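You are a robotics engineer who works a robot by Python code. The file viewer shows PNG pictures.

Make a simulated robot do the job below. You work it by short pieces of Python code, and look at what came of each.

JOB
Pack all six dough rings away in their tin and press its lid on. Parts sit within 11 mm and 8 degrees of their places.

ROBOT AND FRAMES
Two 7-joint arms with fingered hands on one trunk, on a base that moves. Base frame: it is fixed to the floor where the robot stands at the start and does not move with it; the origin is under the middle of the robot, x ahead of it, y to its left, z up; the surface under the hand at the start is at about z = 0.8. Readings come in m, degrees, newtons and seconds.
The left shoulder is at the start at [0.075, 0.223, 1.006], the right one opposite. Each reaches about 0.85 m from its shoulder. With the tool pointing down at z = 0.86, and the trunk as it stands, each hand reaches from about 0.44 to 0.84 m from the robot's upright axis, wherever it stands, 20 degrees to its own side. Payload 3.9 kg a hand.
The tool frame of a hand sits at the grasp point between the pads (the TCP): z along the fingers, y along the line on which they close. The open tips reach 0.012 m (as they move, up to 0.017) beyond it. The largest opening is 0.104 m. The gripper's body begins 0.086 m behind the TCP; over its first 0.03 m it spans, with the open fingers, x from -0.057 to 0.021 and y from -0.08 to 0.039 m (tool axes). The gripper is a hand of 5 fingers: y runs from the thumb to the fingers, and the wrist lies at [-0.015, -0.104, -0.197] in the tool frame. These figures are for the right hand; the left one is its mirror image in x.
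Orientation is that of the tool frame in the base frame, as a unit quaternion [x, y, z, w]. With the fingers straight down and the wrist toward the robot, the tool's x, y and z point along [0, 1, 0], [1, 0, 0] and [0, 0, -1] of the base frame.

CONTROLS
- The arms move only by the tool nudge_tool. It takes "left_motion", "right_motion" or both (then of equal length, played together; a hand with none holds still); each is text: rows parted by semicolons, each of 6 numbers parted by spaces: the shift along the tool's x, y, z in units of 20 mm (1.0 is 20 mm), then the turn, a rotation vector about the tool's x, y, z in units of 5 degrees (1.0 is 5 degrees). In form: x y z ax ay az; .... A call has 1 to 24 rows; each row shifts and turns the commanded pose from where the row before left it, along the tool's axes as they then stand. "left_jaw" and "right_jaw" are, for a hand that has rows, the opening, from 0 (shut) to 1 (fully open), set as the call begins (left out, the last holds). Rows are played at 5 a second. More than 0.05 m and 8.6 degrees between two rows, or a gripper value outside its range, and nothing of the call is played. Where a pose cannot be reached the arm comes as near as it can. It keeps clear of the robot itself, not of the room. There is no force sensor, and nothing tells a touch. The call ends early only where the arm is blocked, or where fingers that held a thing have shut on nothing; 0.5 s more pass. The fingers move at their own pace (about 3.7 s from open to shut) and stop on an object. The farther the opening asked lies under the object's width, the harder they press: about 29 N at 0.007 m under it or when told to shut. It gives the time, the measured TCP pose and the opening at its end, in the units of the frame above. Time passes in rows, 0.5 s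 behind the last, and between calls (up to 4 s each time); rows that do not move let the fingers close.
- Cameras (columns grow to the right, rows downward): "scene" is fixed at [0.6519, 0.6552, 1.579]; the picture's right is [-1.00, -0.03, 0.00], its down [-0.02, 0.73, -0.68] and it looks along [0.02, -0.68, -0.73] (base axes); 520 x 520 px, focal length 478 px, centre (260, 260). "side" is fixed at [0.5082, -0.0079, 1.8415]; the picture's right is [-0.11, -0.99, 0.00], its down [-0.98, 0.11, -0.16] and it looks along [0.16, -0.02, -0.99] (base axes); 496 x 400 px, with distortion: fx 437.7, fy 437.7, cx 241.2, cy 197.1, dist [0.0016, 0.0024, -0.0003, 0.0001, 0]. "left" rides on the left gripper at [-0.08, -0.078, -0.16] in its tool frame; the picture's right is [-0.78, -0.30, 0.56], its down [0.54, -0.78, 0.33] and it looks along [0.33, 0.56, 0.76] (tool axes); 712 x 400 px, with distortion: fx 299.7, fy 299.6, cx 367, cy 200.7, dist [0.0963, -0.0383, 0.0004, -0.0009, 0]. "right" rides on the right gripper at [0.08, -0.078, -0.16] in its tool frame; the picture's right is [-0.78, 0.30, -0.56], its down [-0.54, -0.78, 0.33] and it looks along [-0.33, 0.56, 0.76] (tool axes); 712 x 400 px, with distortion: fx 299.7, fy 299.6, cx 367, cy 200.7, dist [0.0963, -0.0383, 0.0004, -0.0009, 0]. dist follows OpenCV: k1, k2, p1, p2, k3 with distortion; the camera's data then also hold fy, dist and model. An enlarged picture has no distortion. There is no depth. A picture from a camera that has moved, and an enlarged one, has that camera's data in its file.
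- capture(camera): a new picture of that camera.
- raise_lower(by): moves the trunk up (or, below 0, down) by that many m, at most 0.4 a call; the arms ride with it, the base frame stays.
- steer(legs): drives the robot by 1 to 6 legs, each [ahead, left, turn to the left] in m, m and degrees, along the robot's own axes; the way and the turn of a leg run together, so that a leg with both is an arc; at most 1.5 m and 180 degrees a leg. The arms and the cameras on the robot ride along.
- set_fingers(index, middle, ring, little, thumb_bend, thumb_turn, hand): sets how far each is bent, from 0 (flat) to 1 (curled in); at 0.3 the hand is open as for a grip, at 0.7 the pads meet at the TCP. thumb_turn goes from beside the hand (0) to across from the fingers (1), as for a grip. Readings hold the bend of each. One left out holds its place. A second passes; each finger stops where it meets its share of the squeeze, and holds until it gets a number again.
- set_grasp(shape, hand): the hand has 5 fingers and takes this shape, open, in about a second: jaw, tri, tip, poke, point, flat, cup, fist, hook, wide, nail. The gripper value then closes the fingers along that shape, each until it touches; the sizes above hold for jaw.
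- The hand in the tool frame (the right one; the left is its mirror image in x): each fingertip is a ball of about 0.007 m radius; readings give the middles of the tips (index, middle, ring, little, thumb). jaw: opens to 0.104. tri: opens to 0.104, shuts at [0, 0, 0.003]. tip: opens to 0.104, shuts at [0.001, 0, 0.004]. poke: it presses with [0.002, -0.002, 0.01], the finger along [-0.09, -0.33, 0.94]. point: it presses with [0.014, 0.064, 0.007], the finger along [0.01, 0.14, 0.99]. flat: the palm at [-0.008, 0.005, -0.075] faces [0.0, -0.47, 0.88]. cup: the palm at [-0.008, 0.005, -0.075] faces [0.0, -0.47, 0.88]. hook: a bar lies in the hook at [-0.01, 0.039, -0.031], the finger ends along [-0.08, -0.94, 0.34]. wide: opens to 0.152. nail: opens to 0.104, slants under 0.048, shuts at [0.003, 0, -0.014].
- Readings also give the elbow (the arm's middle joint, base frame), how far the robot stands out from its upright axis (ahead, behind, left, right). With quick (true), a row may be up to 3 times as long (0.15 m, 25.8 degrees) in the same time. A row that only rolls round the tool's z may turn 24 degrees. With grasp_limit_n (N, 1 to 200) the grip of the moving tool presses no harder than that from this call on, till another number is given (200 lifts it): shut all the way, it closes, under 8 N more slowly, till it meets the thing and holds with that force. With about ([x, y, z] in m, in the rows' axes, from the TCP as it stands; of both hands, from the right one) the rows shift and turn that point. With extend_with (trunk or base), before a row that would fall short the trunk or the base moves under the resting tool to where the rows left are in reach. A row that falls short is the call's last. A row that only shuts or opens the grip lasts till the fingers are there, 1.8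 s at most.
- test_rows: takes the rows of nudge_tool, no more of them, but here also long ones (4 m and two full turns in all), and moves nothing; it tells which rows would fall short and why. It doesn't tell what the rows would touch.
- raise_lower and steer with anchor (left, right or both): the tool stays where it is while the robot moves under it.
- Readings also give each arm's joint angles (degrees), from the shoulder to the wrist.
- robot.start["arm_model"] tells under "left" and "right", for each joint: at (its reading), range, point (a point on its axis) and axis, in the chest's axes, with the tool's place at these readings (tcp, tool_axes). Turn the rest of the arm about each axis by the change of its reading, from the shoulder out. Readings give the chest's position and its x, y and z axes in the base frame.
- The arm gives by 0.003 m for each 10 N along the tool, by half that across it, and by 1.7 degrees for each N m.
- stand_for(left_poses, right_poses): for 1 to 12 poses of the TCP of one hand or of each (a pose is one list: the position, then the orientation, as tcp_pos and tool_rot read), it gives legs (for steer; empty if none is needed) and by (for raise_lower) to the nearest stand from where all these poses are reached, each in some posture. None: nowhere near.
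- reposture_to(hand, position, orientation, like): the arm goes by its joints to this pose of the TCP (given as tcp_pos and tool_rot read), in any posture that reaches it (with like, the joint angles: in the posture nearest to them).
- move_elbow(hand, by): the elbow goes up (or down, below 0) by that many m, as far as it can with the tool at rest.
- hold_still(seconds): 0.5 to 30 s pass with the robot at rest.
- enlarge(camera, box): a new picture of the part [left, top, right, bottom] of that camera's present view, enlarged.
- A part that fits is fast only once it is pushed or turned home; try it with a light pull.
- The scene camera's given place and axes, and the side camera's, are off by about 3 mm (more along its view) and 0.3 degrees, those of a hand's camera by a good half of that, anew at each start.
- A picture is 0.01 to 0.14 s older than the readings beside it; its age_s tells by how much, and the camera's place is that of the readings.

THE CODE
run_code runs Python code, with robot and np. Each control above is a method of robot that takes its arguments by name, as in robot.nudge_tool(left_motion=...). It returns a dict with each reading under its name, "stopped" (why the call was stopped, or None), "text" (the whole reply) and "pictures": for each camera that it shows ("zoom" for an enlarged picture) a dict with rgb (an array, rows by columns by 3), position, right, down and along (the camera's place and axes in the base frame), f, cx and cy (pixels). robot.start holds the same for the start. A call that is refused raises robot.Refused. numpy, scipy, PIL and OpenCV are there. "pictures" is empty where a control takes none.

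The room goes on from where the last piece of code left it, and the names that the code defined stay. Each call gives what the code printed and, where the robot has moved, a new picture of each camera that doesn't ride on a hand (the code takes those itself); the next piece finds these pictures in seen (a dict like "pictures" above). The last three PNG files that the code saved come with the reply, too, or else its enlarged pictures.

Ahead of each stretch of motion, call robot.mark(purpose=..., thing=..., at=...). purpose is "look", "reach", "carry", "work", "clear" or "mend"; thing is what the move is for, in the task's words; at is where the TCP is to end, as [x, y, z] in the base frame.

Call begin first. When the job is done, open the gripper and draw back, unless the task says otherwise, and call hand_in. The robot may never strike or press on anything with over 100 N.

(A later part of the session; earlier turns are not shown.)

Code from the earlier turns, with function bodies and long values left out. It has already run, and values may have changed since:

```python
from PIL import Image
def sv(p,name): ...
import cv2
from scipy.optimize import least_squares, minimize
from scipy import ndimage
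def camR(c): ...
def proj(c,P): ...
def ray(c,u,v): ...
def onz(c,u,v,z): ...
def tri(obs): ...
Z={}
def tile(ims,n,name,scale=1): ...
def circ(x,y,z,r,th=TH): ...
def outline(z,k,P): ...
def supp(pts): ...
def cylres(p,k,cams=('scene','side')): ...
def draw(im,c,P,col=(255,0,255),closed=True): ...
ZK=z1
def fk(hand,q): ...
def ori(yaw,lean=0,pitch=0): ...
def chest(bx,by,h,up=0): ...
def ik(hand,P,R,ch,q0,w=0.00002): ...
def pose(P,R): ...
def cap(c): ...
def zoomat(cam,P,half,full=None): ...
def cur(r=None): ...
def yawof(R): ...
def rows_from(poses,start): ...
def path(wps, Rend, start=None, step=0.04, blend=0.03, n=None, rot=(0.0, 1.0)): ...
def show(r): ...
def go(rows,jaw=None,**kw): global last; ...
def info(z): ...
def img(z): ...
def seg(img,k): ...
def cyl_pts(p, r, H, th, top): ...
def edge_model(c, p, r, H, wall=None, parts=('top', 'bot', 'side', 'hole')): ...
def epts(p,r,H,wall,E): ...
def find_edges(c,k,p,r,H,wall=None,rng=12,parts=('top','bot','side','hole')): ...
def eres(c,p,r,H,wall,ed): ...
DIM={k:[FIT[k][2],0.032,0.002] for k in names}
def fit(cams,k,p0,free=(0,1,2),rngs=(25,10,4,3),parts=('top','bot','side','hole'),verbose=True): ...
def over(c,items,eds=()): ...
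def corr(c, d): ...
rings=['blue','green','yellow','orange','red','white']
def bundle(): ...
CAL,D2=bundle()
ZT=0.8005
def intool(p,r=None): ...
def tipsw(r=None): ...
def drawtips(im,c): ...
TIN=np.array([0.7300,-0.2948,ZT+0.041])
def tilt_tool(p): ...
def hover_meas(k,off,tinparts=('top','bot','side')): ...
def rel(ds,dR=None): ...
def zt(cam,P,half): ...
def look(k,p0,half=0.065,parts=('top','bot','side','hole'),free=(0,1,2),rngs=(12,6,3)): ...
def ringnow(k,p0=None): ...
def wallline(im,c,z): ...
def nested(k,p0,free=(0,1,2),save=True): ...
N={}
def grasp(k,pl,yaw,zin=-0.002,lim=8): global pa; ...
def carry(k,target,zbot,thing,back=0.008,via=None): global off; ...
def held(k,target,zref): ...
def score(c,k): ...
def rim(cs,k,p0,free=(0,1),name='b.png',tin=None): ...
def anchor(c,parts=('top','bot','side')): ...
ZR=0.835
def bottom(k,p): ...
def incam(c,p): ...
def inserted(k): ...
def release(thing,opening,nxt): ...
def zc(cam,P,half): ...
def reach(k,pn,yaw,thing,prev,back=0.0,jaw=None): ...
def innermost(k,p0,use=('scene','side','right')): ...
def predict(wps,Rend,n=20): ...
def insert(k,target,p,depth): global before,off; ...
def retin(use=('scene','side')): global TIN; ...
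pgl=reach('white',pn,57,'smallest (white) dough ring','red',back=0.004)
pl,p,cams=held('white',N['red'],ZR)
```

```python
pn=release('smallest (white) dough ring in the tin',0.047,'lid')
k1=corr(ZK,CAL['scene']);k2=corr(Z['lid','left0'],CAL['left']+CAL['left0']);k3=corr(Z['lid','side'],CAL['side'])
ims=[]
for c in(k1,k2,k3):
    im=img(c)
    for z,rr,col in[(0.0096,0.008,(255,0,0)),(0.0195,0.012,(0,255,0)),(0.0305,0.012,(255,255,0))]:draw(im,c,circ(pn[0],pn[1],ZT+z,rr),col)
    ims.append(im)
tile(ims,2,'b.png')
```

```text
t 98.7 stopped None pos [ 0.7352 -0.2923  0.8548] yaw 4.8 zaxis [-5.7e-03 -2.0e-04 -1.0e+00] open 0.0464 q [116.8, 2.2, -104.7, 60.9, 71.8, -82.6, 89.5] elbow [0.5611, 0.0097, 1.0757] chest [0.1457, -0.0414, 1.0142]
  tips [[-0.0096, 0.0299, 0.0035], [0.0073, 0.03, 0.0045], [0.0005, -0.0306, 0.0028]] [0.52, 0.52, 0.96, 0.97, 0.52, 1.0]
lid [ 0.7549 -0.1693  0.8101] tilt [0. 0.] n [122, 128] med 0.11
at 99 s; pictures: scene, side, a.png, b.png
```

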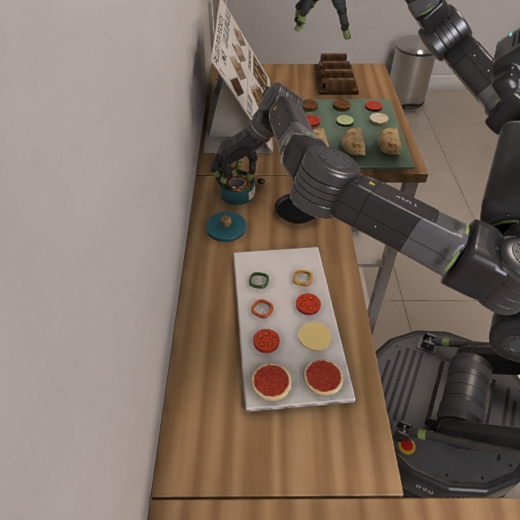

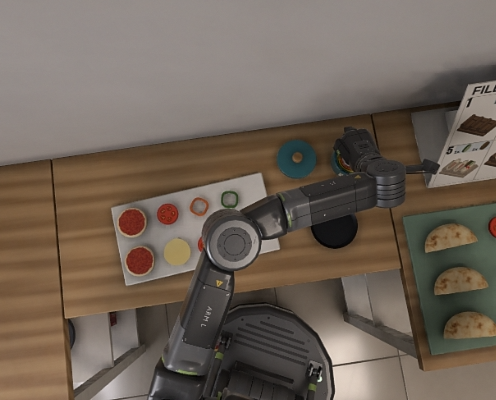

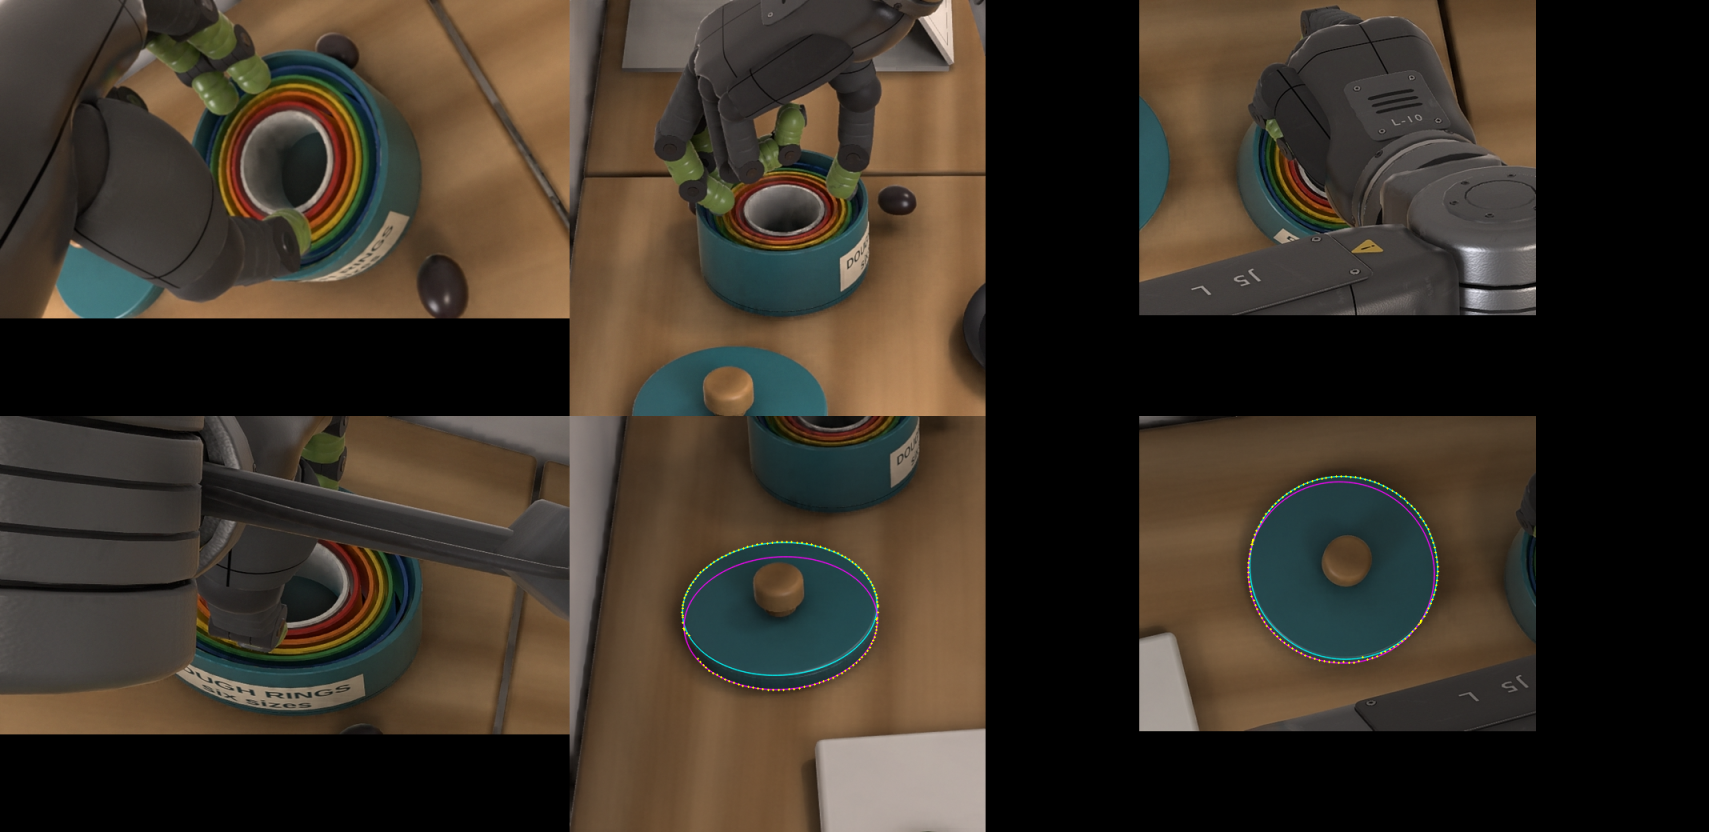

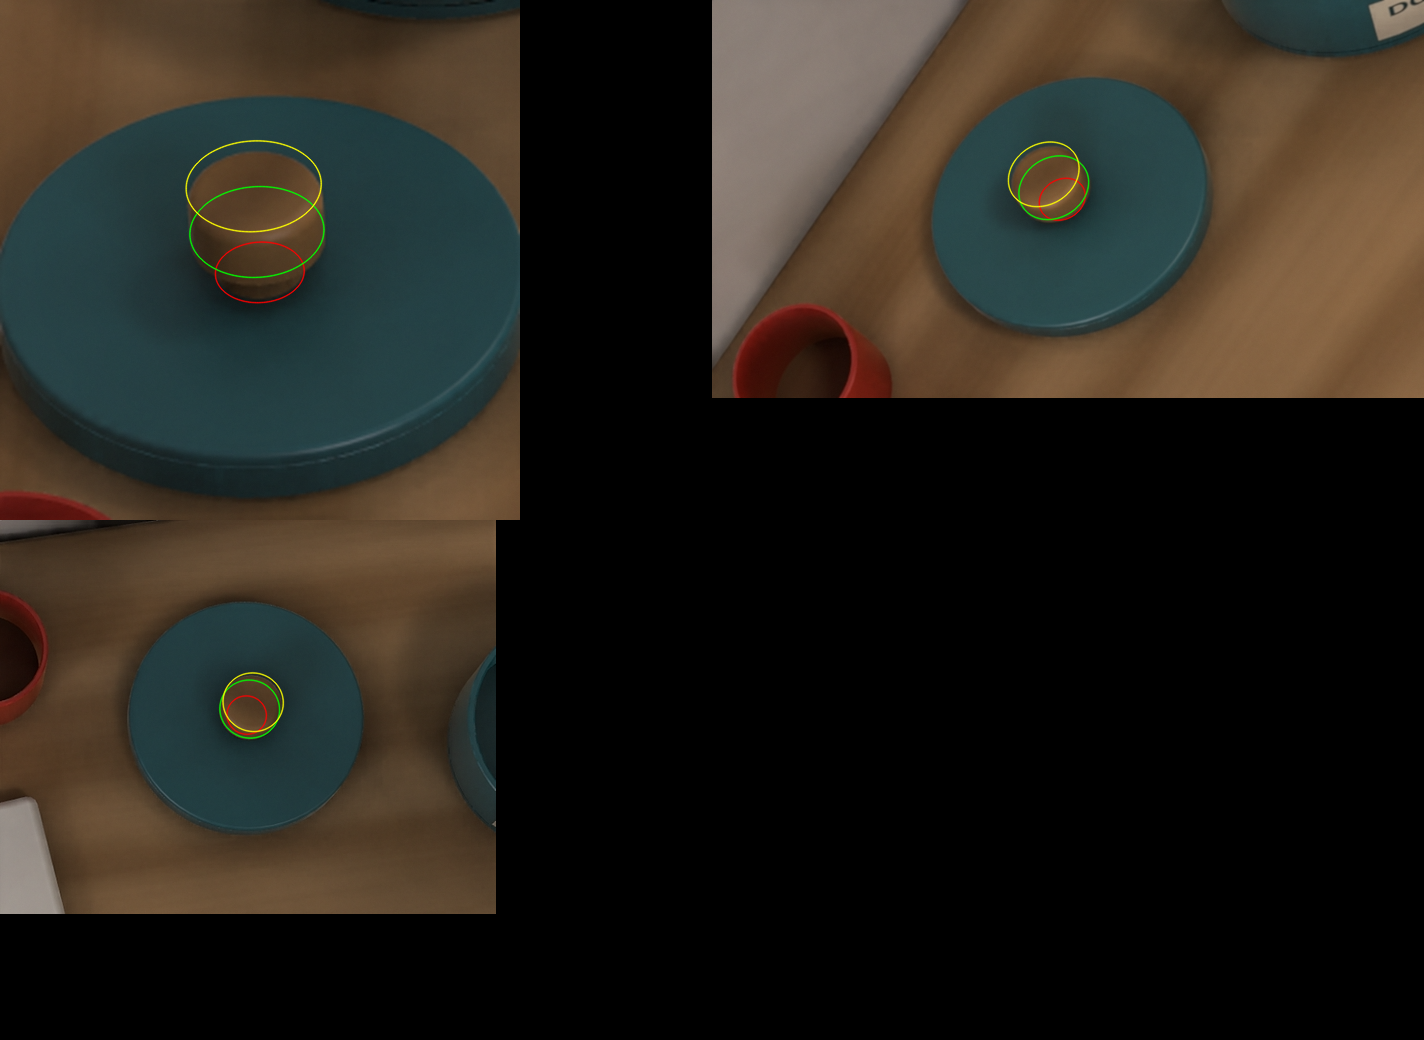

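```python
G=np.array([pn[0],pn[1],0.8265]);robot.mark(purpose='reach',thing="the tin's lid, by its knob",at=G.tolist());P,_=cur()
go(path([[P[0],P[1],0.88],[G[0],G[1],0.88],G+[0,0,0.028]],ori(5),blend=0.03,step=0.03),jaw=0.04/0.104)
a=zc('left',G-[0,0,.015],0.075);pgl,eds=fit([a],'lid',pn);print(intool(pgl).round(4))
Image.fromarray(over(a,[('lid',pgl)],eds)).save('a.png')
retin(('side',))
CS=[anchor(zt(n,TIN-[0,0,.01],0.06)) for n in('side','right')]
for k in rings: N[k]=rim(CS,k,[*TIN[:2],ZR],free=range(5),name='b.png' if k=='white' else None)
```

```text
t 101.6 stopped None pos [ 0.7539 -0.1714  0.8526] yaw 5.4 zaxis [-0.0042 -0.0016 -1.    ] open 0.0403 q [120.6, 23.6, -107.3, 84.9, 69.5, -81.6, 92.9] elbow [0.5879, 0.1297, 1.0932] chest [0.1456, -0.04, 1.014]
  tips [[-0.0085, 0.0276, 0.0042], [0.0079, 0.0267, 0.0036], [0.0004, -0.028, 0.0029]] [0.55, 0.55, 0.95, 0.96, 0.54, 1.0]
lid [ 0.7527 -0.169   0.8092] tilt [0. 0.] n [76] med 0.25
[ 0.0026 -0.0007  0.0434]
tin [ 0.7357 -0.2954  0.8415] tilt [0. 0.] n [78] med 0.06
tin moved [-0.  0.  0.]
   anchor [0.01 0.   0.  ] 78
   anchor [0.13 0.38 0.  ] 99
rim blue rel TIN mm [-0.1  -0.4  -6.67] [0.2 0. ] [71, 75] 0.37
rim green rel TIN mm [ 0.05  0.92 -6.54] [0.3 0.1] [75, 100] 0.12
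rim yellow rel TIN mm [-0.57  0.23 -6.39] [0.1 0.1] [72, 100] 0.11
rim orange rel TIN mm [-0.04 -0.28 -6.73] [0.1 0.3] [72, 100] 0.11
rim red rel TIN mm [-0.21  0.78 -6.49] [-0.6  0. ] [59, 100] 0.12
rim white rel TIN mm [-0.86  0.26 -6.22] [0.1 0.4] [58, 100] 0.08
at 102 s; pictures: scene, side, a.png, b.png
```

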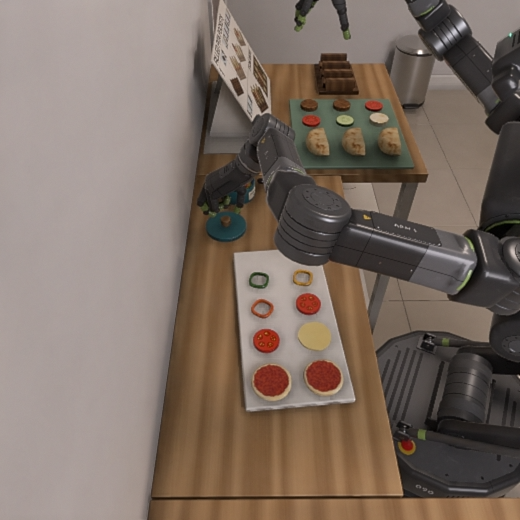

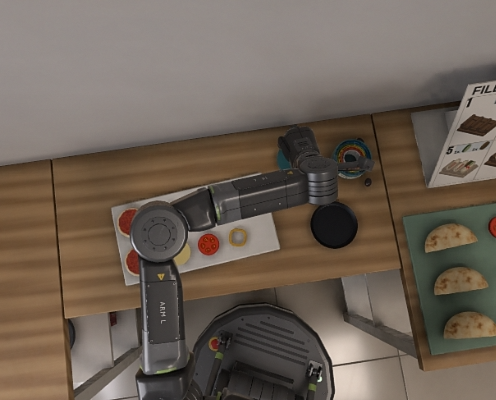

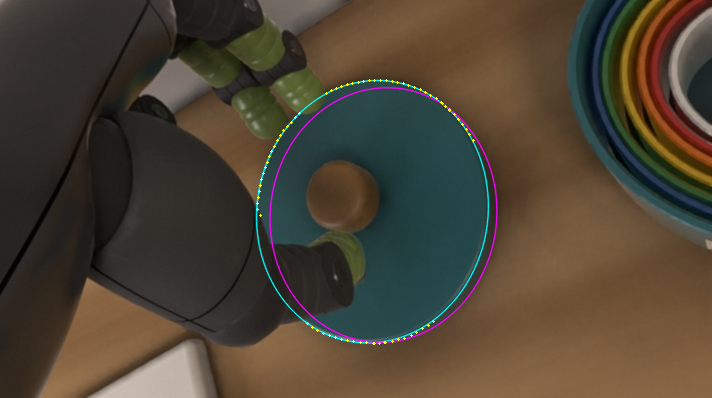

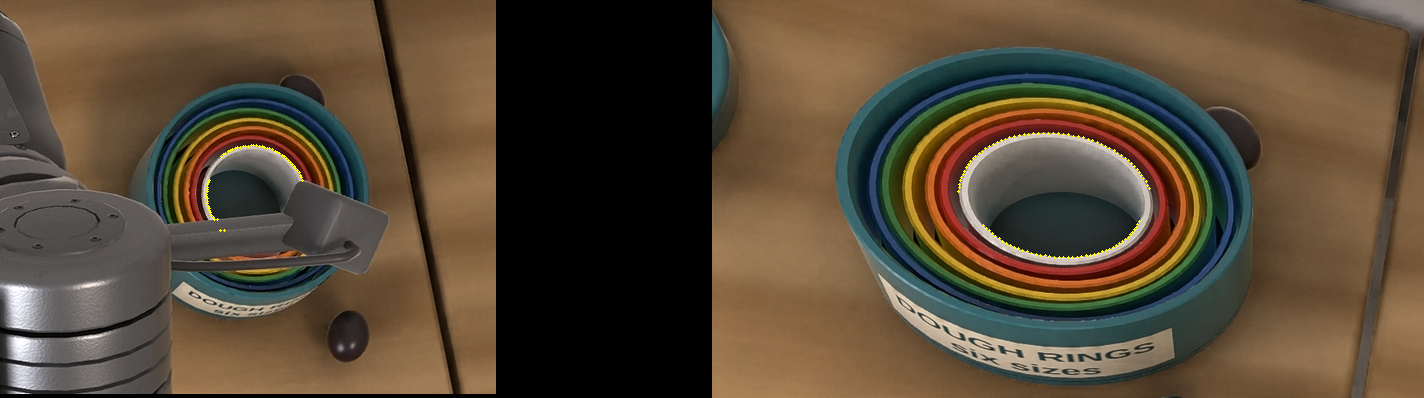

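```python
R=ori(5);G=pgl[:3]-R@np.array([0,-0.0012,0.0164]);P,_=cur()
go(path([[G[0],G[1],P[2]-0.006],G],R,step=0.014,blend=0.006))
a=zc('left',G-[0,0,.015],0.065);p,_=fit([a],'lid',pgl);o=intool(p);print('before closing',o.round(4))
if np.linalg.norm(o[:2]-[0,-0.0012])<0.0025 and abs(o[2]-0.0164)<0.002: go('0 0 0 0 0 0',jaw=0,grasp_limit_n=15)
else: print('NOT CLOSED')
a=zc('left',G-[0,0,.015],0.06);b=zc('scene',G,0.07)
pa,eds=fit([a],'lid',p,free=range(5));print('held',intool(pa).round(4))
pb,eb=fit([b],'lid',pn,free=(0,1,3,4))
tile([drawtips(over(a,[('lid',pa)],eds),a),over(b,[],eb)],2,'a.png')
```

```text
t 102.6 stopped None pos [ 0.7552 -0.1687  0.8269] yaw 4.6 zaxis [ 2.8e-03  1.0e-04 -1.0e+00] open 0.0403 q [118.1, 24.4, -108.2, 86.4, 66.5, -79.9, 94.7] elbow [0.588, 0.1315, 1.0791] chest [0.1456, -0.04, 1.014]
  tips [[-0.0085, 0.0276, 0.0042], [0.0079, 0.0267, 0.0036], [0.0004, -0.028, 0.0029]] [0.55, 0.55, 0.95, 0.96, 0.54, 1.0]
lid [ 0.7533 -0.1699  0.8185] tilt [0. 0.] n [57] med 0.34
before closing [-0.001  -0.002   0.0084]
NOT CLOSED
lid [ 0.7541 -0.1689  0.8131] tilt [-2.6  5.3] n [81] med 0.55
held [-0.0001 -0.0011  0.0138]
lid [ 0.7549 -0.1693  0.8101] tilt [-0.4 -0.2] n [75] med 0.07
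at 103 s; pictures: scene, side, a.png
```

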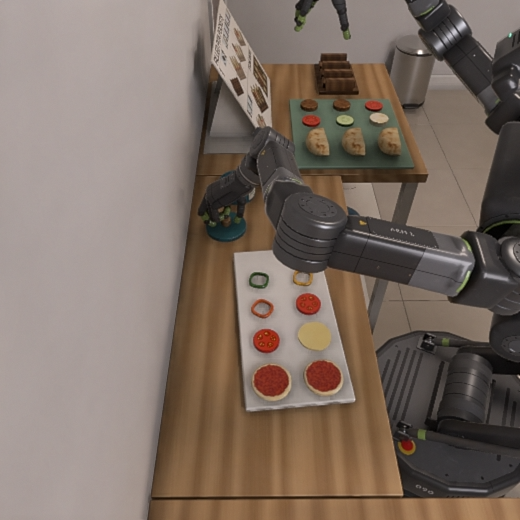

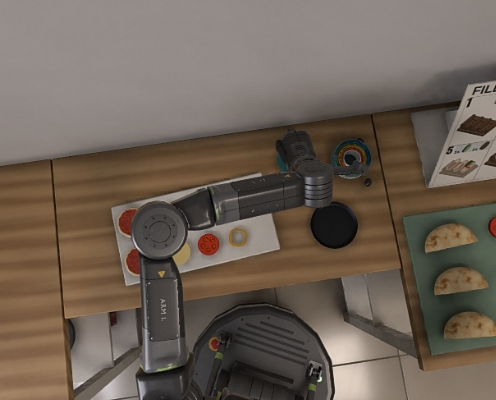

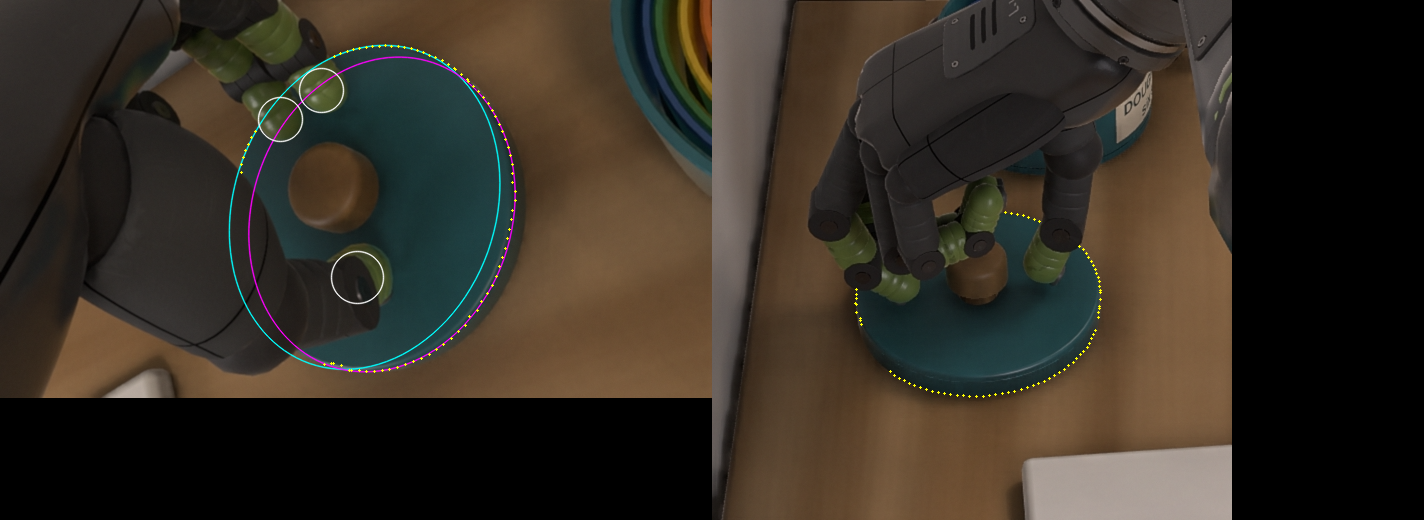

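```python
_seg=seg
def seg(im,k):
    if k=='lid':
        x=cv2.GaussianBlur(im.astype(np.float32),(0,0),0.8);return x[...,1]>0.88*x[...,0]
    return _seg(im,k)
go('0 0 0 0 0 0',jaw=0,grasp_limit_n=15)
a=zc('left',G-[0,0,.015],0.06);b=zc('scene',G,0.07)
pa,eds=fit([a],'lid',pn,free=range(5),rngs=(10,5,3));print('held',intool(pa).round(4))
pb,eb=fit([b],'lid',pn,free=(0,1,3,4),rngs=(10,5,3))
tile([drawtips(over(a,[('lid',pa)],eds),a),over(b,[],eb)],2,'a.png')
```

```text
t 104.5 stopped None pos [ 0.7549 -0.1689  0.8271] yaw 4.8 zaxis [ 0.0042  0.0016 -1.    ] open 0.0157 q [118.1, 24.3, -108.2, 86.4, 66.5, -80.0, 94.8] elbow [0.588, 0.1315, 1.0791] chest [0.1456, -0.04, 1.014]
  tips [[-0.0091, 0.0131, 0.0042], [0.0088, 0.0128, 0.0039], [-0.0002, -0.0167, 0.0033]] [0.66, 0.66, 0.98, 0.99, 0.63, 1.0]
lid [ 0.7544 -0.1697  0.8097] tilt [ 0.1 -0.3] n [88] med 0.17
held [-0.0008 -0.0007  0.0174]
lid [ 0.7558 -0.1691  0.8101] tilt [-0.3 -0.1] n [96] med 0.05
at 104 s; pictures: scene, side, a.png
```

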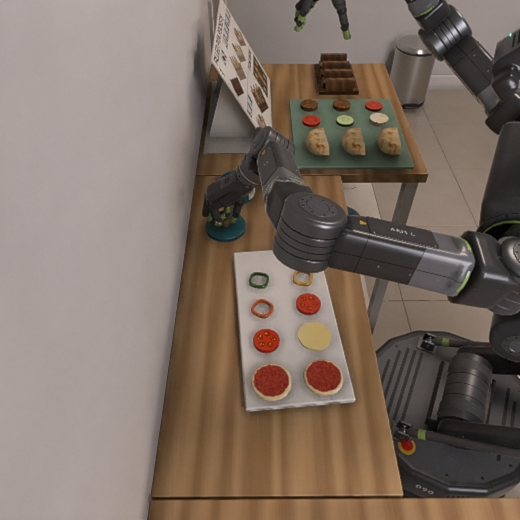

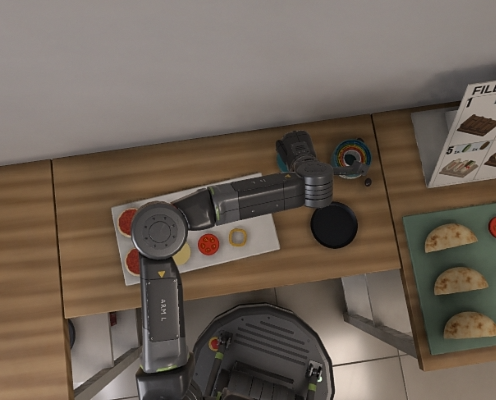

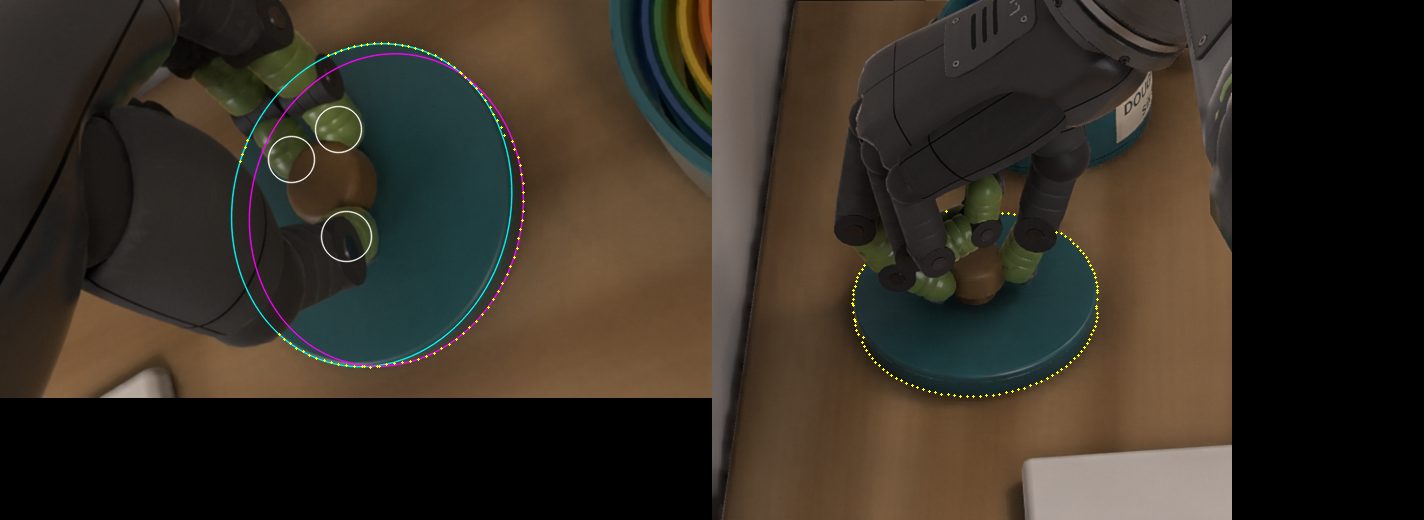

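```python
off=intool(pa);P,_=cur();R=ori(5);LIDCAM=incam(a,pa)
H=np.array([TIN[0],TIN[1],TIN[2]+0.010+DIM['lid'][1]])-R@off
robot.mark(purpose='carry',thing='lid onto the tin',at=[H[0],H[1],0.861])
go(path([[P[0],P[1],0.897],[H[0],H[1],0.9],H],R,blend=0.03,step=0.028))
def gedges(c,k,p,g,parts=('top','bot','side'),thr=1.5):
    r,H_,w=DIM[k];E,Nn=edge_model(c,p,r,H_,None,parts);U=proj(c,epts(p,r,H_,None,E))
    if 'lab' not in c: c['lab']=cv2.GaussianBlur(cv2.cvtColor(c['rgb'].astype(np.float32)/255,cv2.COLOR_RGB2Lab),(0,0),0.8)
    s=np.arange(-g-3,g+3.01,0.5);X=U[:,None,:]+s[None,:,None]*Nn[:,None,:]-0.5
    Lb=np.stack([ndimage.map_coordinates(c['lab'][...,j],[X[...,1],X[...,0]],order=1,mode='nearest') for j in range(3)],-1)
    Gd=np.zeros(X.shape[:2]);Gd[:,2:-2]=np.linalg.norm(Lb[:,4:]-Lb[:,:-4],axis=-1);keep=[];Q=[]
    for i in range(len(E)):
        j=6+Gd[i,6:-6].argmax()
        if Gd[i,j]<thr or Lb[i,j-6:j-3,1].mean()>-0.5 or Gd[i,j]<Gd[i,j-1] or Gd[i,j]<Gd[i,j+1]:continue
        ww=Gd[i,j-2:j+3]**2;keep.append(i);Q.append(U[i]+(ww*s[j-2:j+3]).sum()/ww.sum()*Nn[i])
    return E[keep],Nn[keep],np.array(Q).reshape(-1,2)
def gfit(cs,k,p0,free=(0,1,2),rngs=(8,5,3,2),parts=('top','bot','side')):
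    p=np.array(list(p0)+[0]*(5-len(p0)),float);free=list(free);r,H_,w=DIM[k]
    for g in rngs:
        eds=[gedges(c,k,p,g,parts) for c in cs]
        def f(x):
            q=p.copy();q[free]=x;return np.concatenate([eres(c,q,r,H_,None,e) for c,e in zip(cs,eds)])
        s=least_squares(f,p[free],loss='cauchy',f_scale=max(0.5,g/5),x_scale=np.array([.001,.001,.001,.02,.02])[free]);p[free]=s.x
    print(k,'rel TIN mm',((p[:3]-TIN)*1000).round(2),'tilt',np.degrees(p[3:]).round(1),[len(e[0]) for e in eds],np.median(np.abs(s.fun)).round(2));return p,eds
def lidmeas():
    P,R=cur();p0=P+R@off;cams=[zt(n,(p0+TIN)/2-[0,0,.008],0.062) for n in('left','scene','side','right')]
    pl,e0=gfit(cams[:1],'lid',p0,free=range(5));print('  in tool',intool(pl).round(4))
    p,e=gfit(cams[1:],'lid',pl);p,e=gfit(cams[1:],'lid',p,free=range(5),rngs=(4,3,2))
    for c in(cams[0],cams[1],cams[3]):
        try: gfit([c],'tin',TIN,free=(0,1),parts=('bot','side'),rngs=(5,3,2))
        except Exception as ex: print('tin fail')
    tile([cv2.convertScaleAbs(over(c,[],[x]),alpha=1.5) for c,x in zip(cams,e0+e)],2,'a.png');return pl,p,cams
pl,p,cams=lidmeas()
```

```text
t 107.0 stopped None pos [ 0.7351 -0.2919  0.8781] yaw 4.6 zaxis [ 0.0042  0.0016 -1.    ] open 0.0155 q [118.5, 1.7, -103.7, 59.7, 72.4, -84.0, 87.8] elbow [0.554, 0.0078, 1.0845] chest [0.1449, -0.0402, 1.0145]
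  tips [[-0.0091, 0.0131, 0.0042], [0.0088, 0.0128, 0.0039], [-0.0002, -0.0167, 0.0033]] [0.66, 0.65, 1.0, 1.0, 0.63, 1.0]
lid rel TIN mm [-1.49  2.54 19.1 ] tilt [0.  0.4] [80] 0.33
  in tool [-0.0009 -0.001   0.0175]
lid rel TIN mm [ 0.88  0.25 18.36] tilt [0.  0.4] [99, 17, 51] 0.42
lid rel TIN mm [ 0.79  0.17 18.5 ] tilt [-0.5  0.8] [101, 18, 52] 0.12
tin rel TIN mm [-0.01  1.62  0.  ] tilt [0. 0.] [27] 1.31
tin rel TIN mm [-0.03 -0.11  0.  ] tilt [0. 0.] [70] 0.05
tin rel TIN mm [-0.09 -0.26  0.  ] tilt [0. 0.] [51] 0.06
at 107 s; pictures: scene, side, a.png
```

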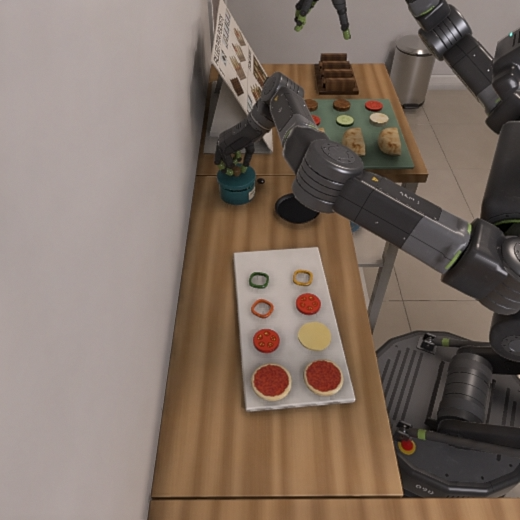

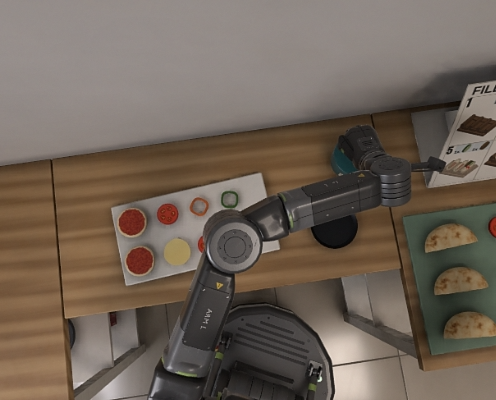

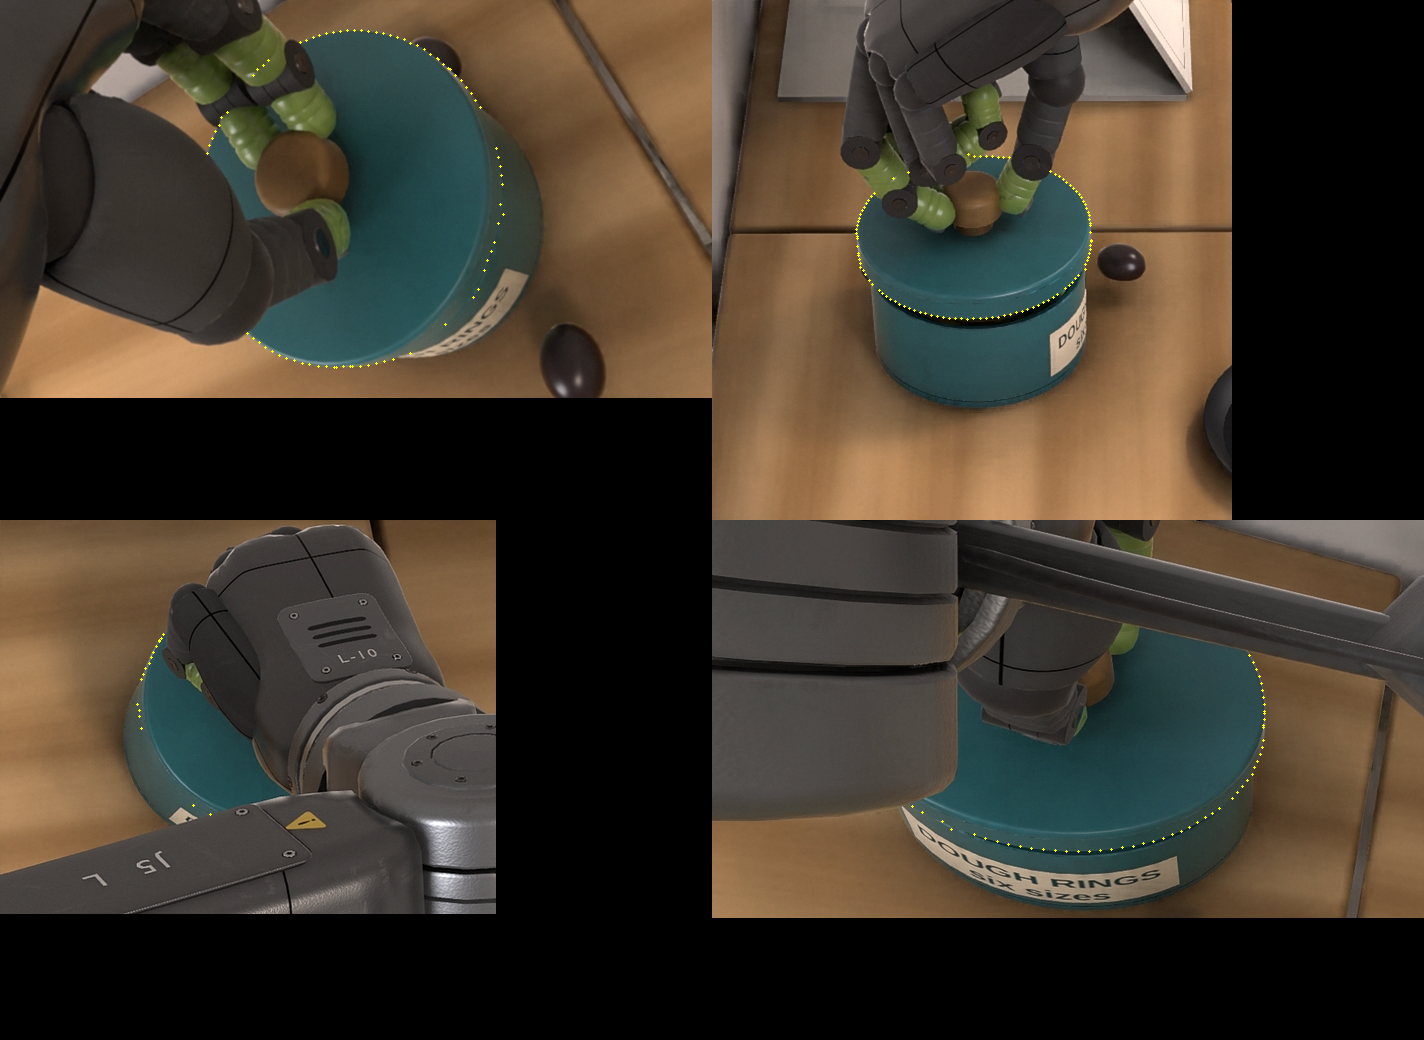

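```python
off=intool(pl)
go(rel([[-0.6,-0.2,-3],[-1.1,-0.35,-6.6]],dR=np.radians([0.1,-0.8,0])))
pl,p,cams=lidmeas()
```

```text
t 108.0 stopped None pos [ 0.7358 -0.2935  0.872 ] yaw 5.1 zaxis [ 0.0168  0.0036 -0.9999] open 0.0155 q [118.0, 1.7, -104.2, 60.7, 71.4, -83.9, 89.5] elbow [0.5545, 0.0087, 1.0888] chest [0.1449, -0.0401, 1.0144]
  tips [[-0.0091, 0.0131, 0.0042], [0.0088, 0.0128, 0.0039], [-0.0002, -0.0167, 0.0033]] [0.66, 0.65, 1.0, 1.0, 0.63, 1.0]
lid rel TIN mm [-0.49  0.87 13.24] tilt [0.1 0.1] [83] 0.39
  in tool [-0.001  -0.001   0.0172]
lid rel TIN mm [-0.32  0.26 11.94] tilt [0.1 0.1] [88, 18, 36] 0.43
lid rel TIN mm [-0.32  0.21 12.05] tilt [-0.4  0.1] [91, 16, 37] 0.38
tin rel TIN mm [-0.04  1.05  0.  ] tilt [0. 0.] [36] 0.33
tin rel TIN mm [-0.   -0.08  0.  ] tilt [0. 0.] [70] 0.07
tin rel TIN mm [-0.01 -0.12  0.  ] tilt [0. 0.] [51] 0.05
at 108 s; pictures: scene, side, a.png
```

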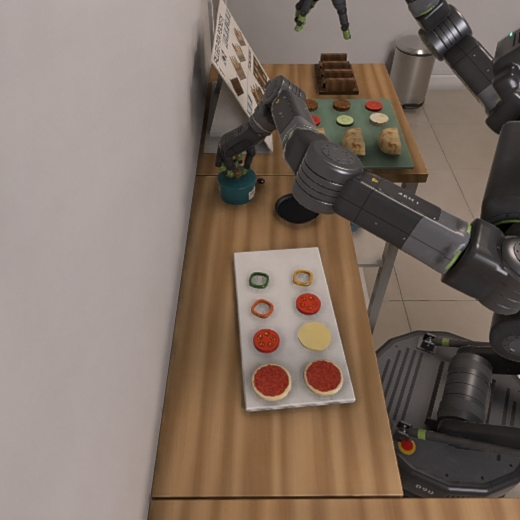

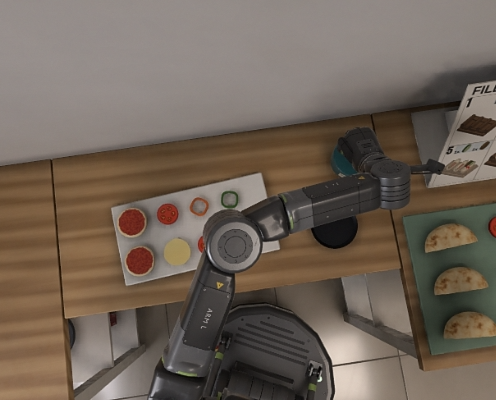

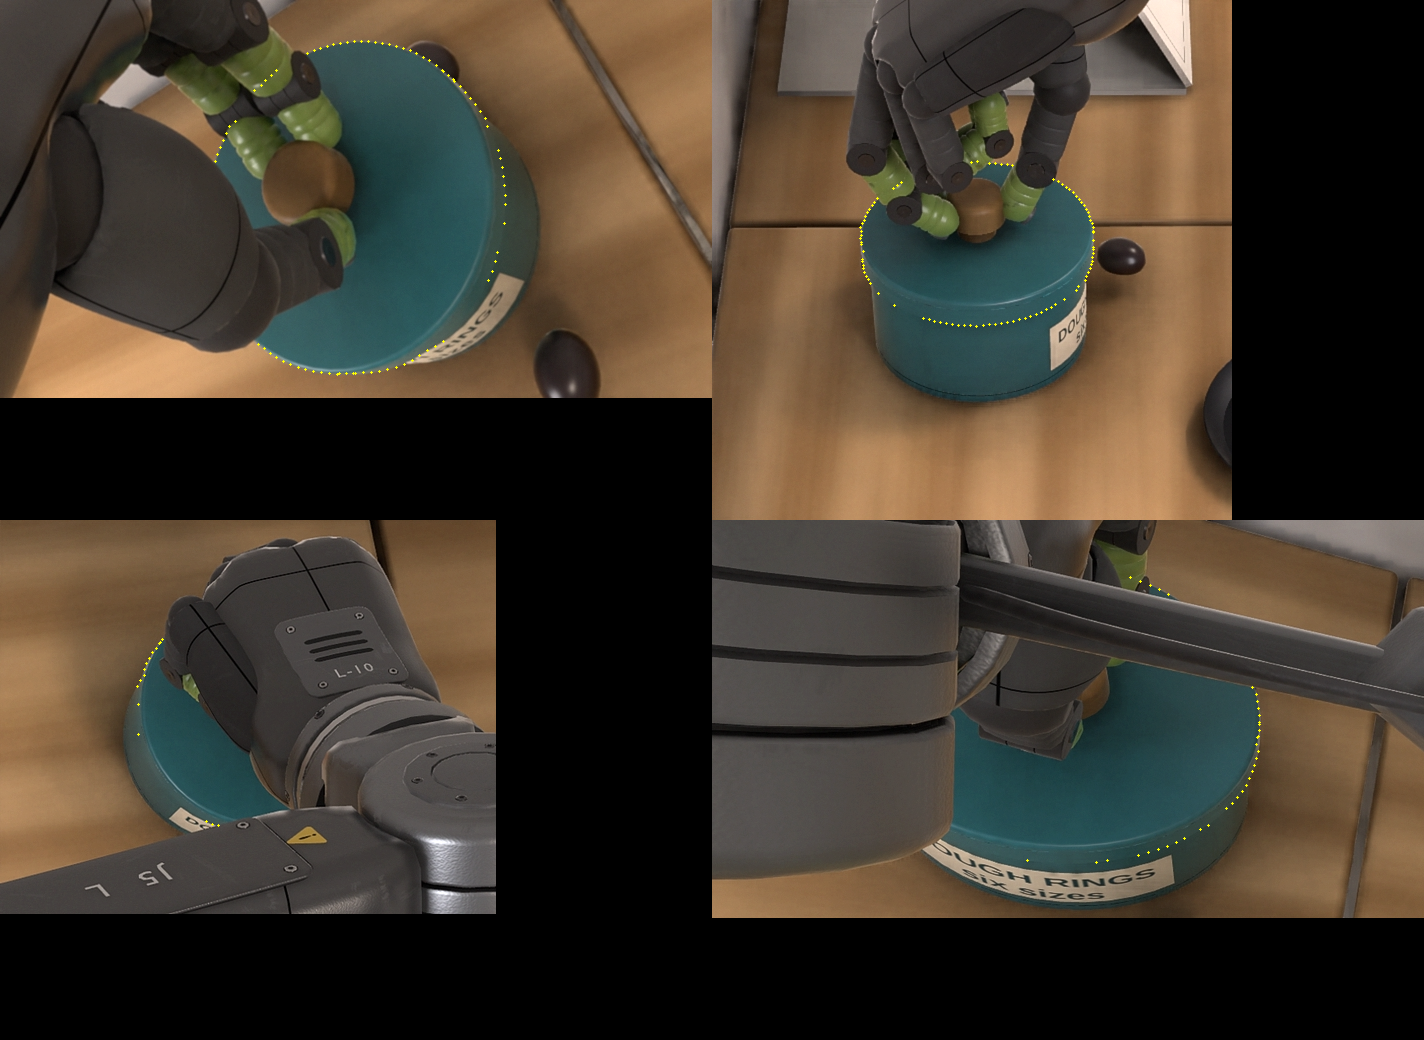

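```python
off=intool(pl)
go(rel([[0.3,-0.35,-1.5],[0.3,-0.35,-4],[0.3,-0.4,-7],[0.3,-0.4,-10]]))
pl,p,cams=lidmeas()
```

```text
t 109.3 stopped None pos [ 0.7357 -0.2945  0.8625] yaw 5.1 zaxis [ 0.0168  0.0036 -0.9999] open 0.0155 q [117.2, 1.8, -104.5, 61.0, 70.7, -83.5, 90.1] elbow [0.5572, 0.0099, 1.0798] chest [0.1448, -0.0401, 1.0145]
  tips [[-0.0091, 0.0131, 0.0042], [0.0088, 0.0128, 0.0039], [-0.0002, -0.0167, 0.0033]] [0.66, 0.65, 1.0, 1.0, 0.63, 1.0]
lid rel TIN mm [-0.58 -0.19  4.02] tilt [0.3 0.7] [87] 0.39
  in tool [-0.0011 -0.001   0.017 ]
lid rel TIN mm [ 0.   -0.    3.39] tilt [0.3 0.7] [99, 30, 52] 0.43
lid rel TIN mm [ 0.   -0.02  3.54] tilt [-0.3  0.1] [100, 30, 52] 0.37
tin rel TIN mm [-0.65  0.09  0.  ] tilt [0. 0.] [38] 0.27
tin rel TIN mm [-0.06 -0.07  0.  ] tilt [0. 0.] [59] 0.05
tin rel TIN mm [-0.04 -0.2   0.  ] tilt [0. 0.] [46] 0.06
at 109 s; pictures: scene, side, a.png
```

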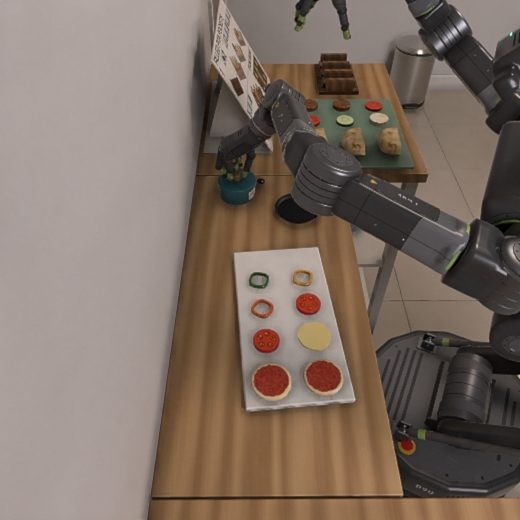

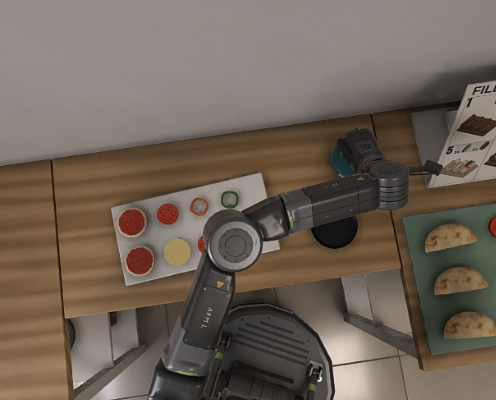

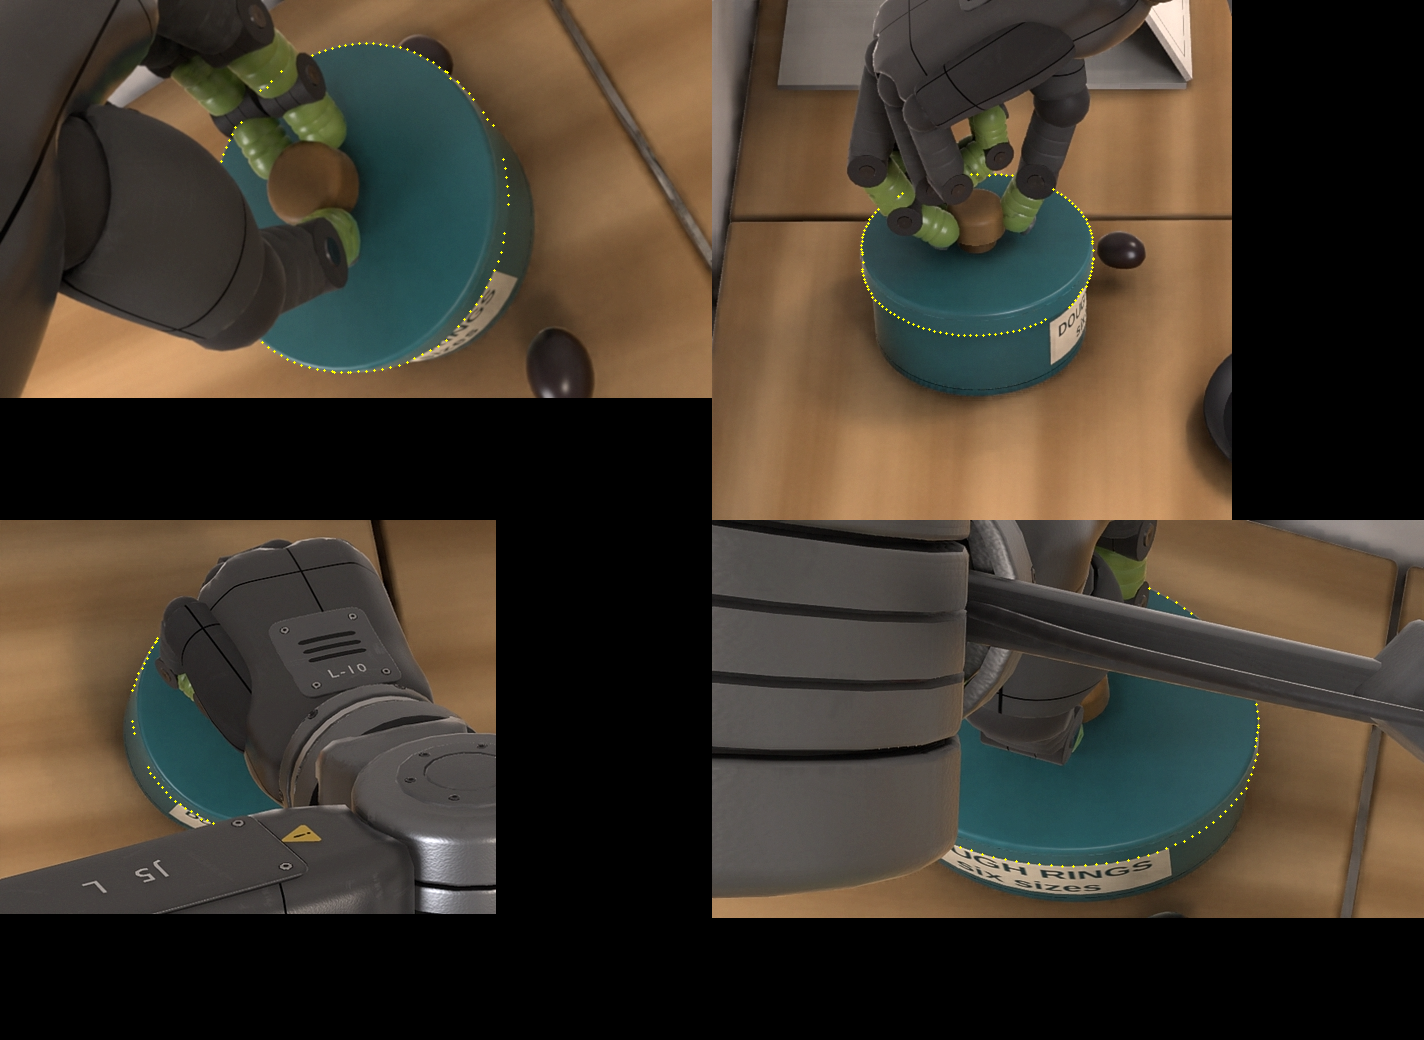

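```python
P,_=cur();robot.mark(purpose='work',thing='press the lid home on the tin',at=[P[0],P[1],P[2]-0.003])
off=intool(pl)
go(rel([[0,0,-2],[0,0,-4],[0,0,-5.7],[0,0,-7],[0,0,-7]]))
P,R=cur();off=R.T@(TIN+[0,0,0.003]-P)
pl,p,cams=lidmeas()
```

```text
t 110.4 stopped None pos [ 0.7367 -0.2955  0.8624] yaw 5.3 zaxis [ 1.980e-02  9.000e-04 -9.998e-01] open 0.0159 q [117.8, 1.4, -105.9, 60.5, 71.9, -82.5, 90.2] elbow [0.5568, 0.0062, 1.0802] chest [0.1447, -0.0398, 1.0135]
  tips [[-0.0093, 0.0119, 0.0033], [0.0096, 0.0133, 0.0032], [-0.0002, -0.0167, 0.0033]] [0.67, 0.66, 1.0, 1.0, 0.63, 1.0]
lid rel TIN mm [ 0.2  -0.8   5.08] tilt [0.3 0.8] [82] 0.35
  in tool [-0.0006 -0.0012  0.0158]
lid rel TIN mm [ 0.64 -0.19  3.33] tilt [0.3 0.8] [93, 25, 45] 0.55
lid rel TIN mm [ 0.69 -0.37  3.54] tilt [-0.9  0.1] [93, 23, 48] 0.48
tin rel TIN mm [ 0.11 -0.23  0.  ] tilt [0. 0.] [42] 0.31
tin rel TIN mm [-0.09 -0.06  0.  ] tilt [0. 0.] [62] 0.05
tin rel TIN mm [ 0.49 -0.43  0.  ] tilt [0. 0.] [47] 0.05
at 110 s; pictures: scene, side, a.png
```

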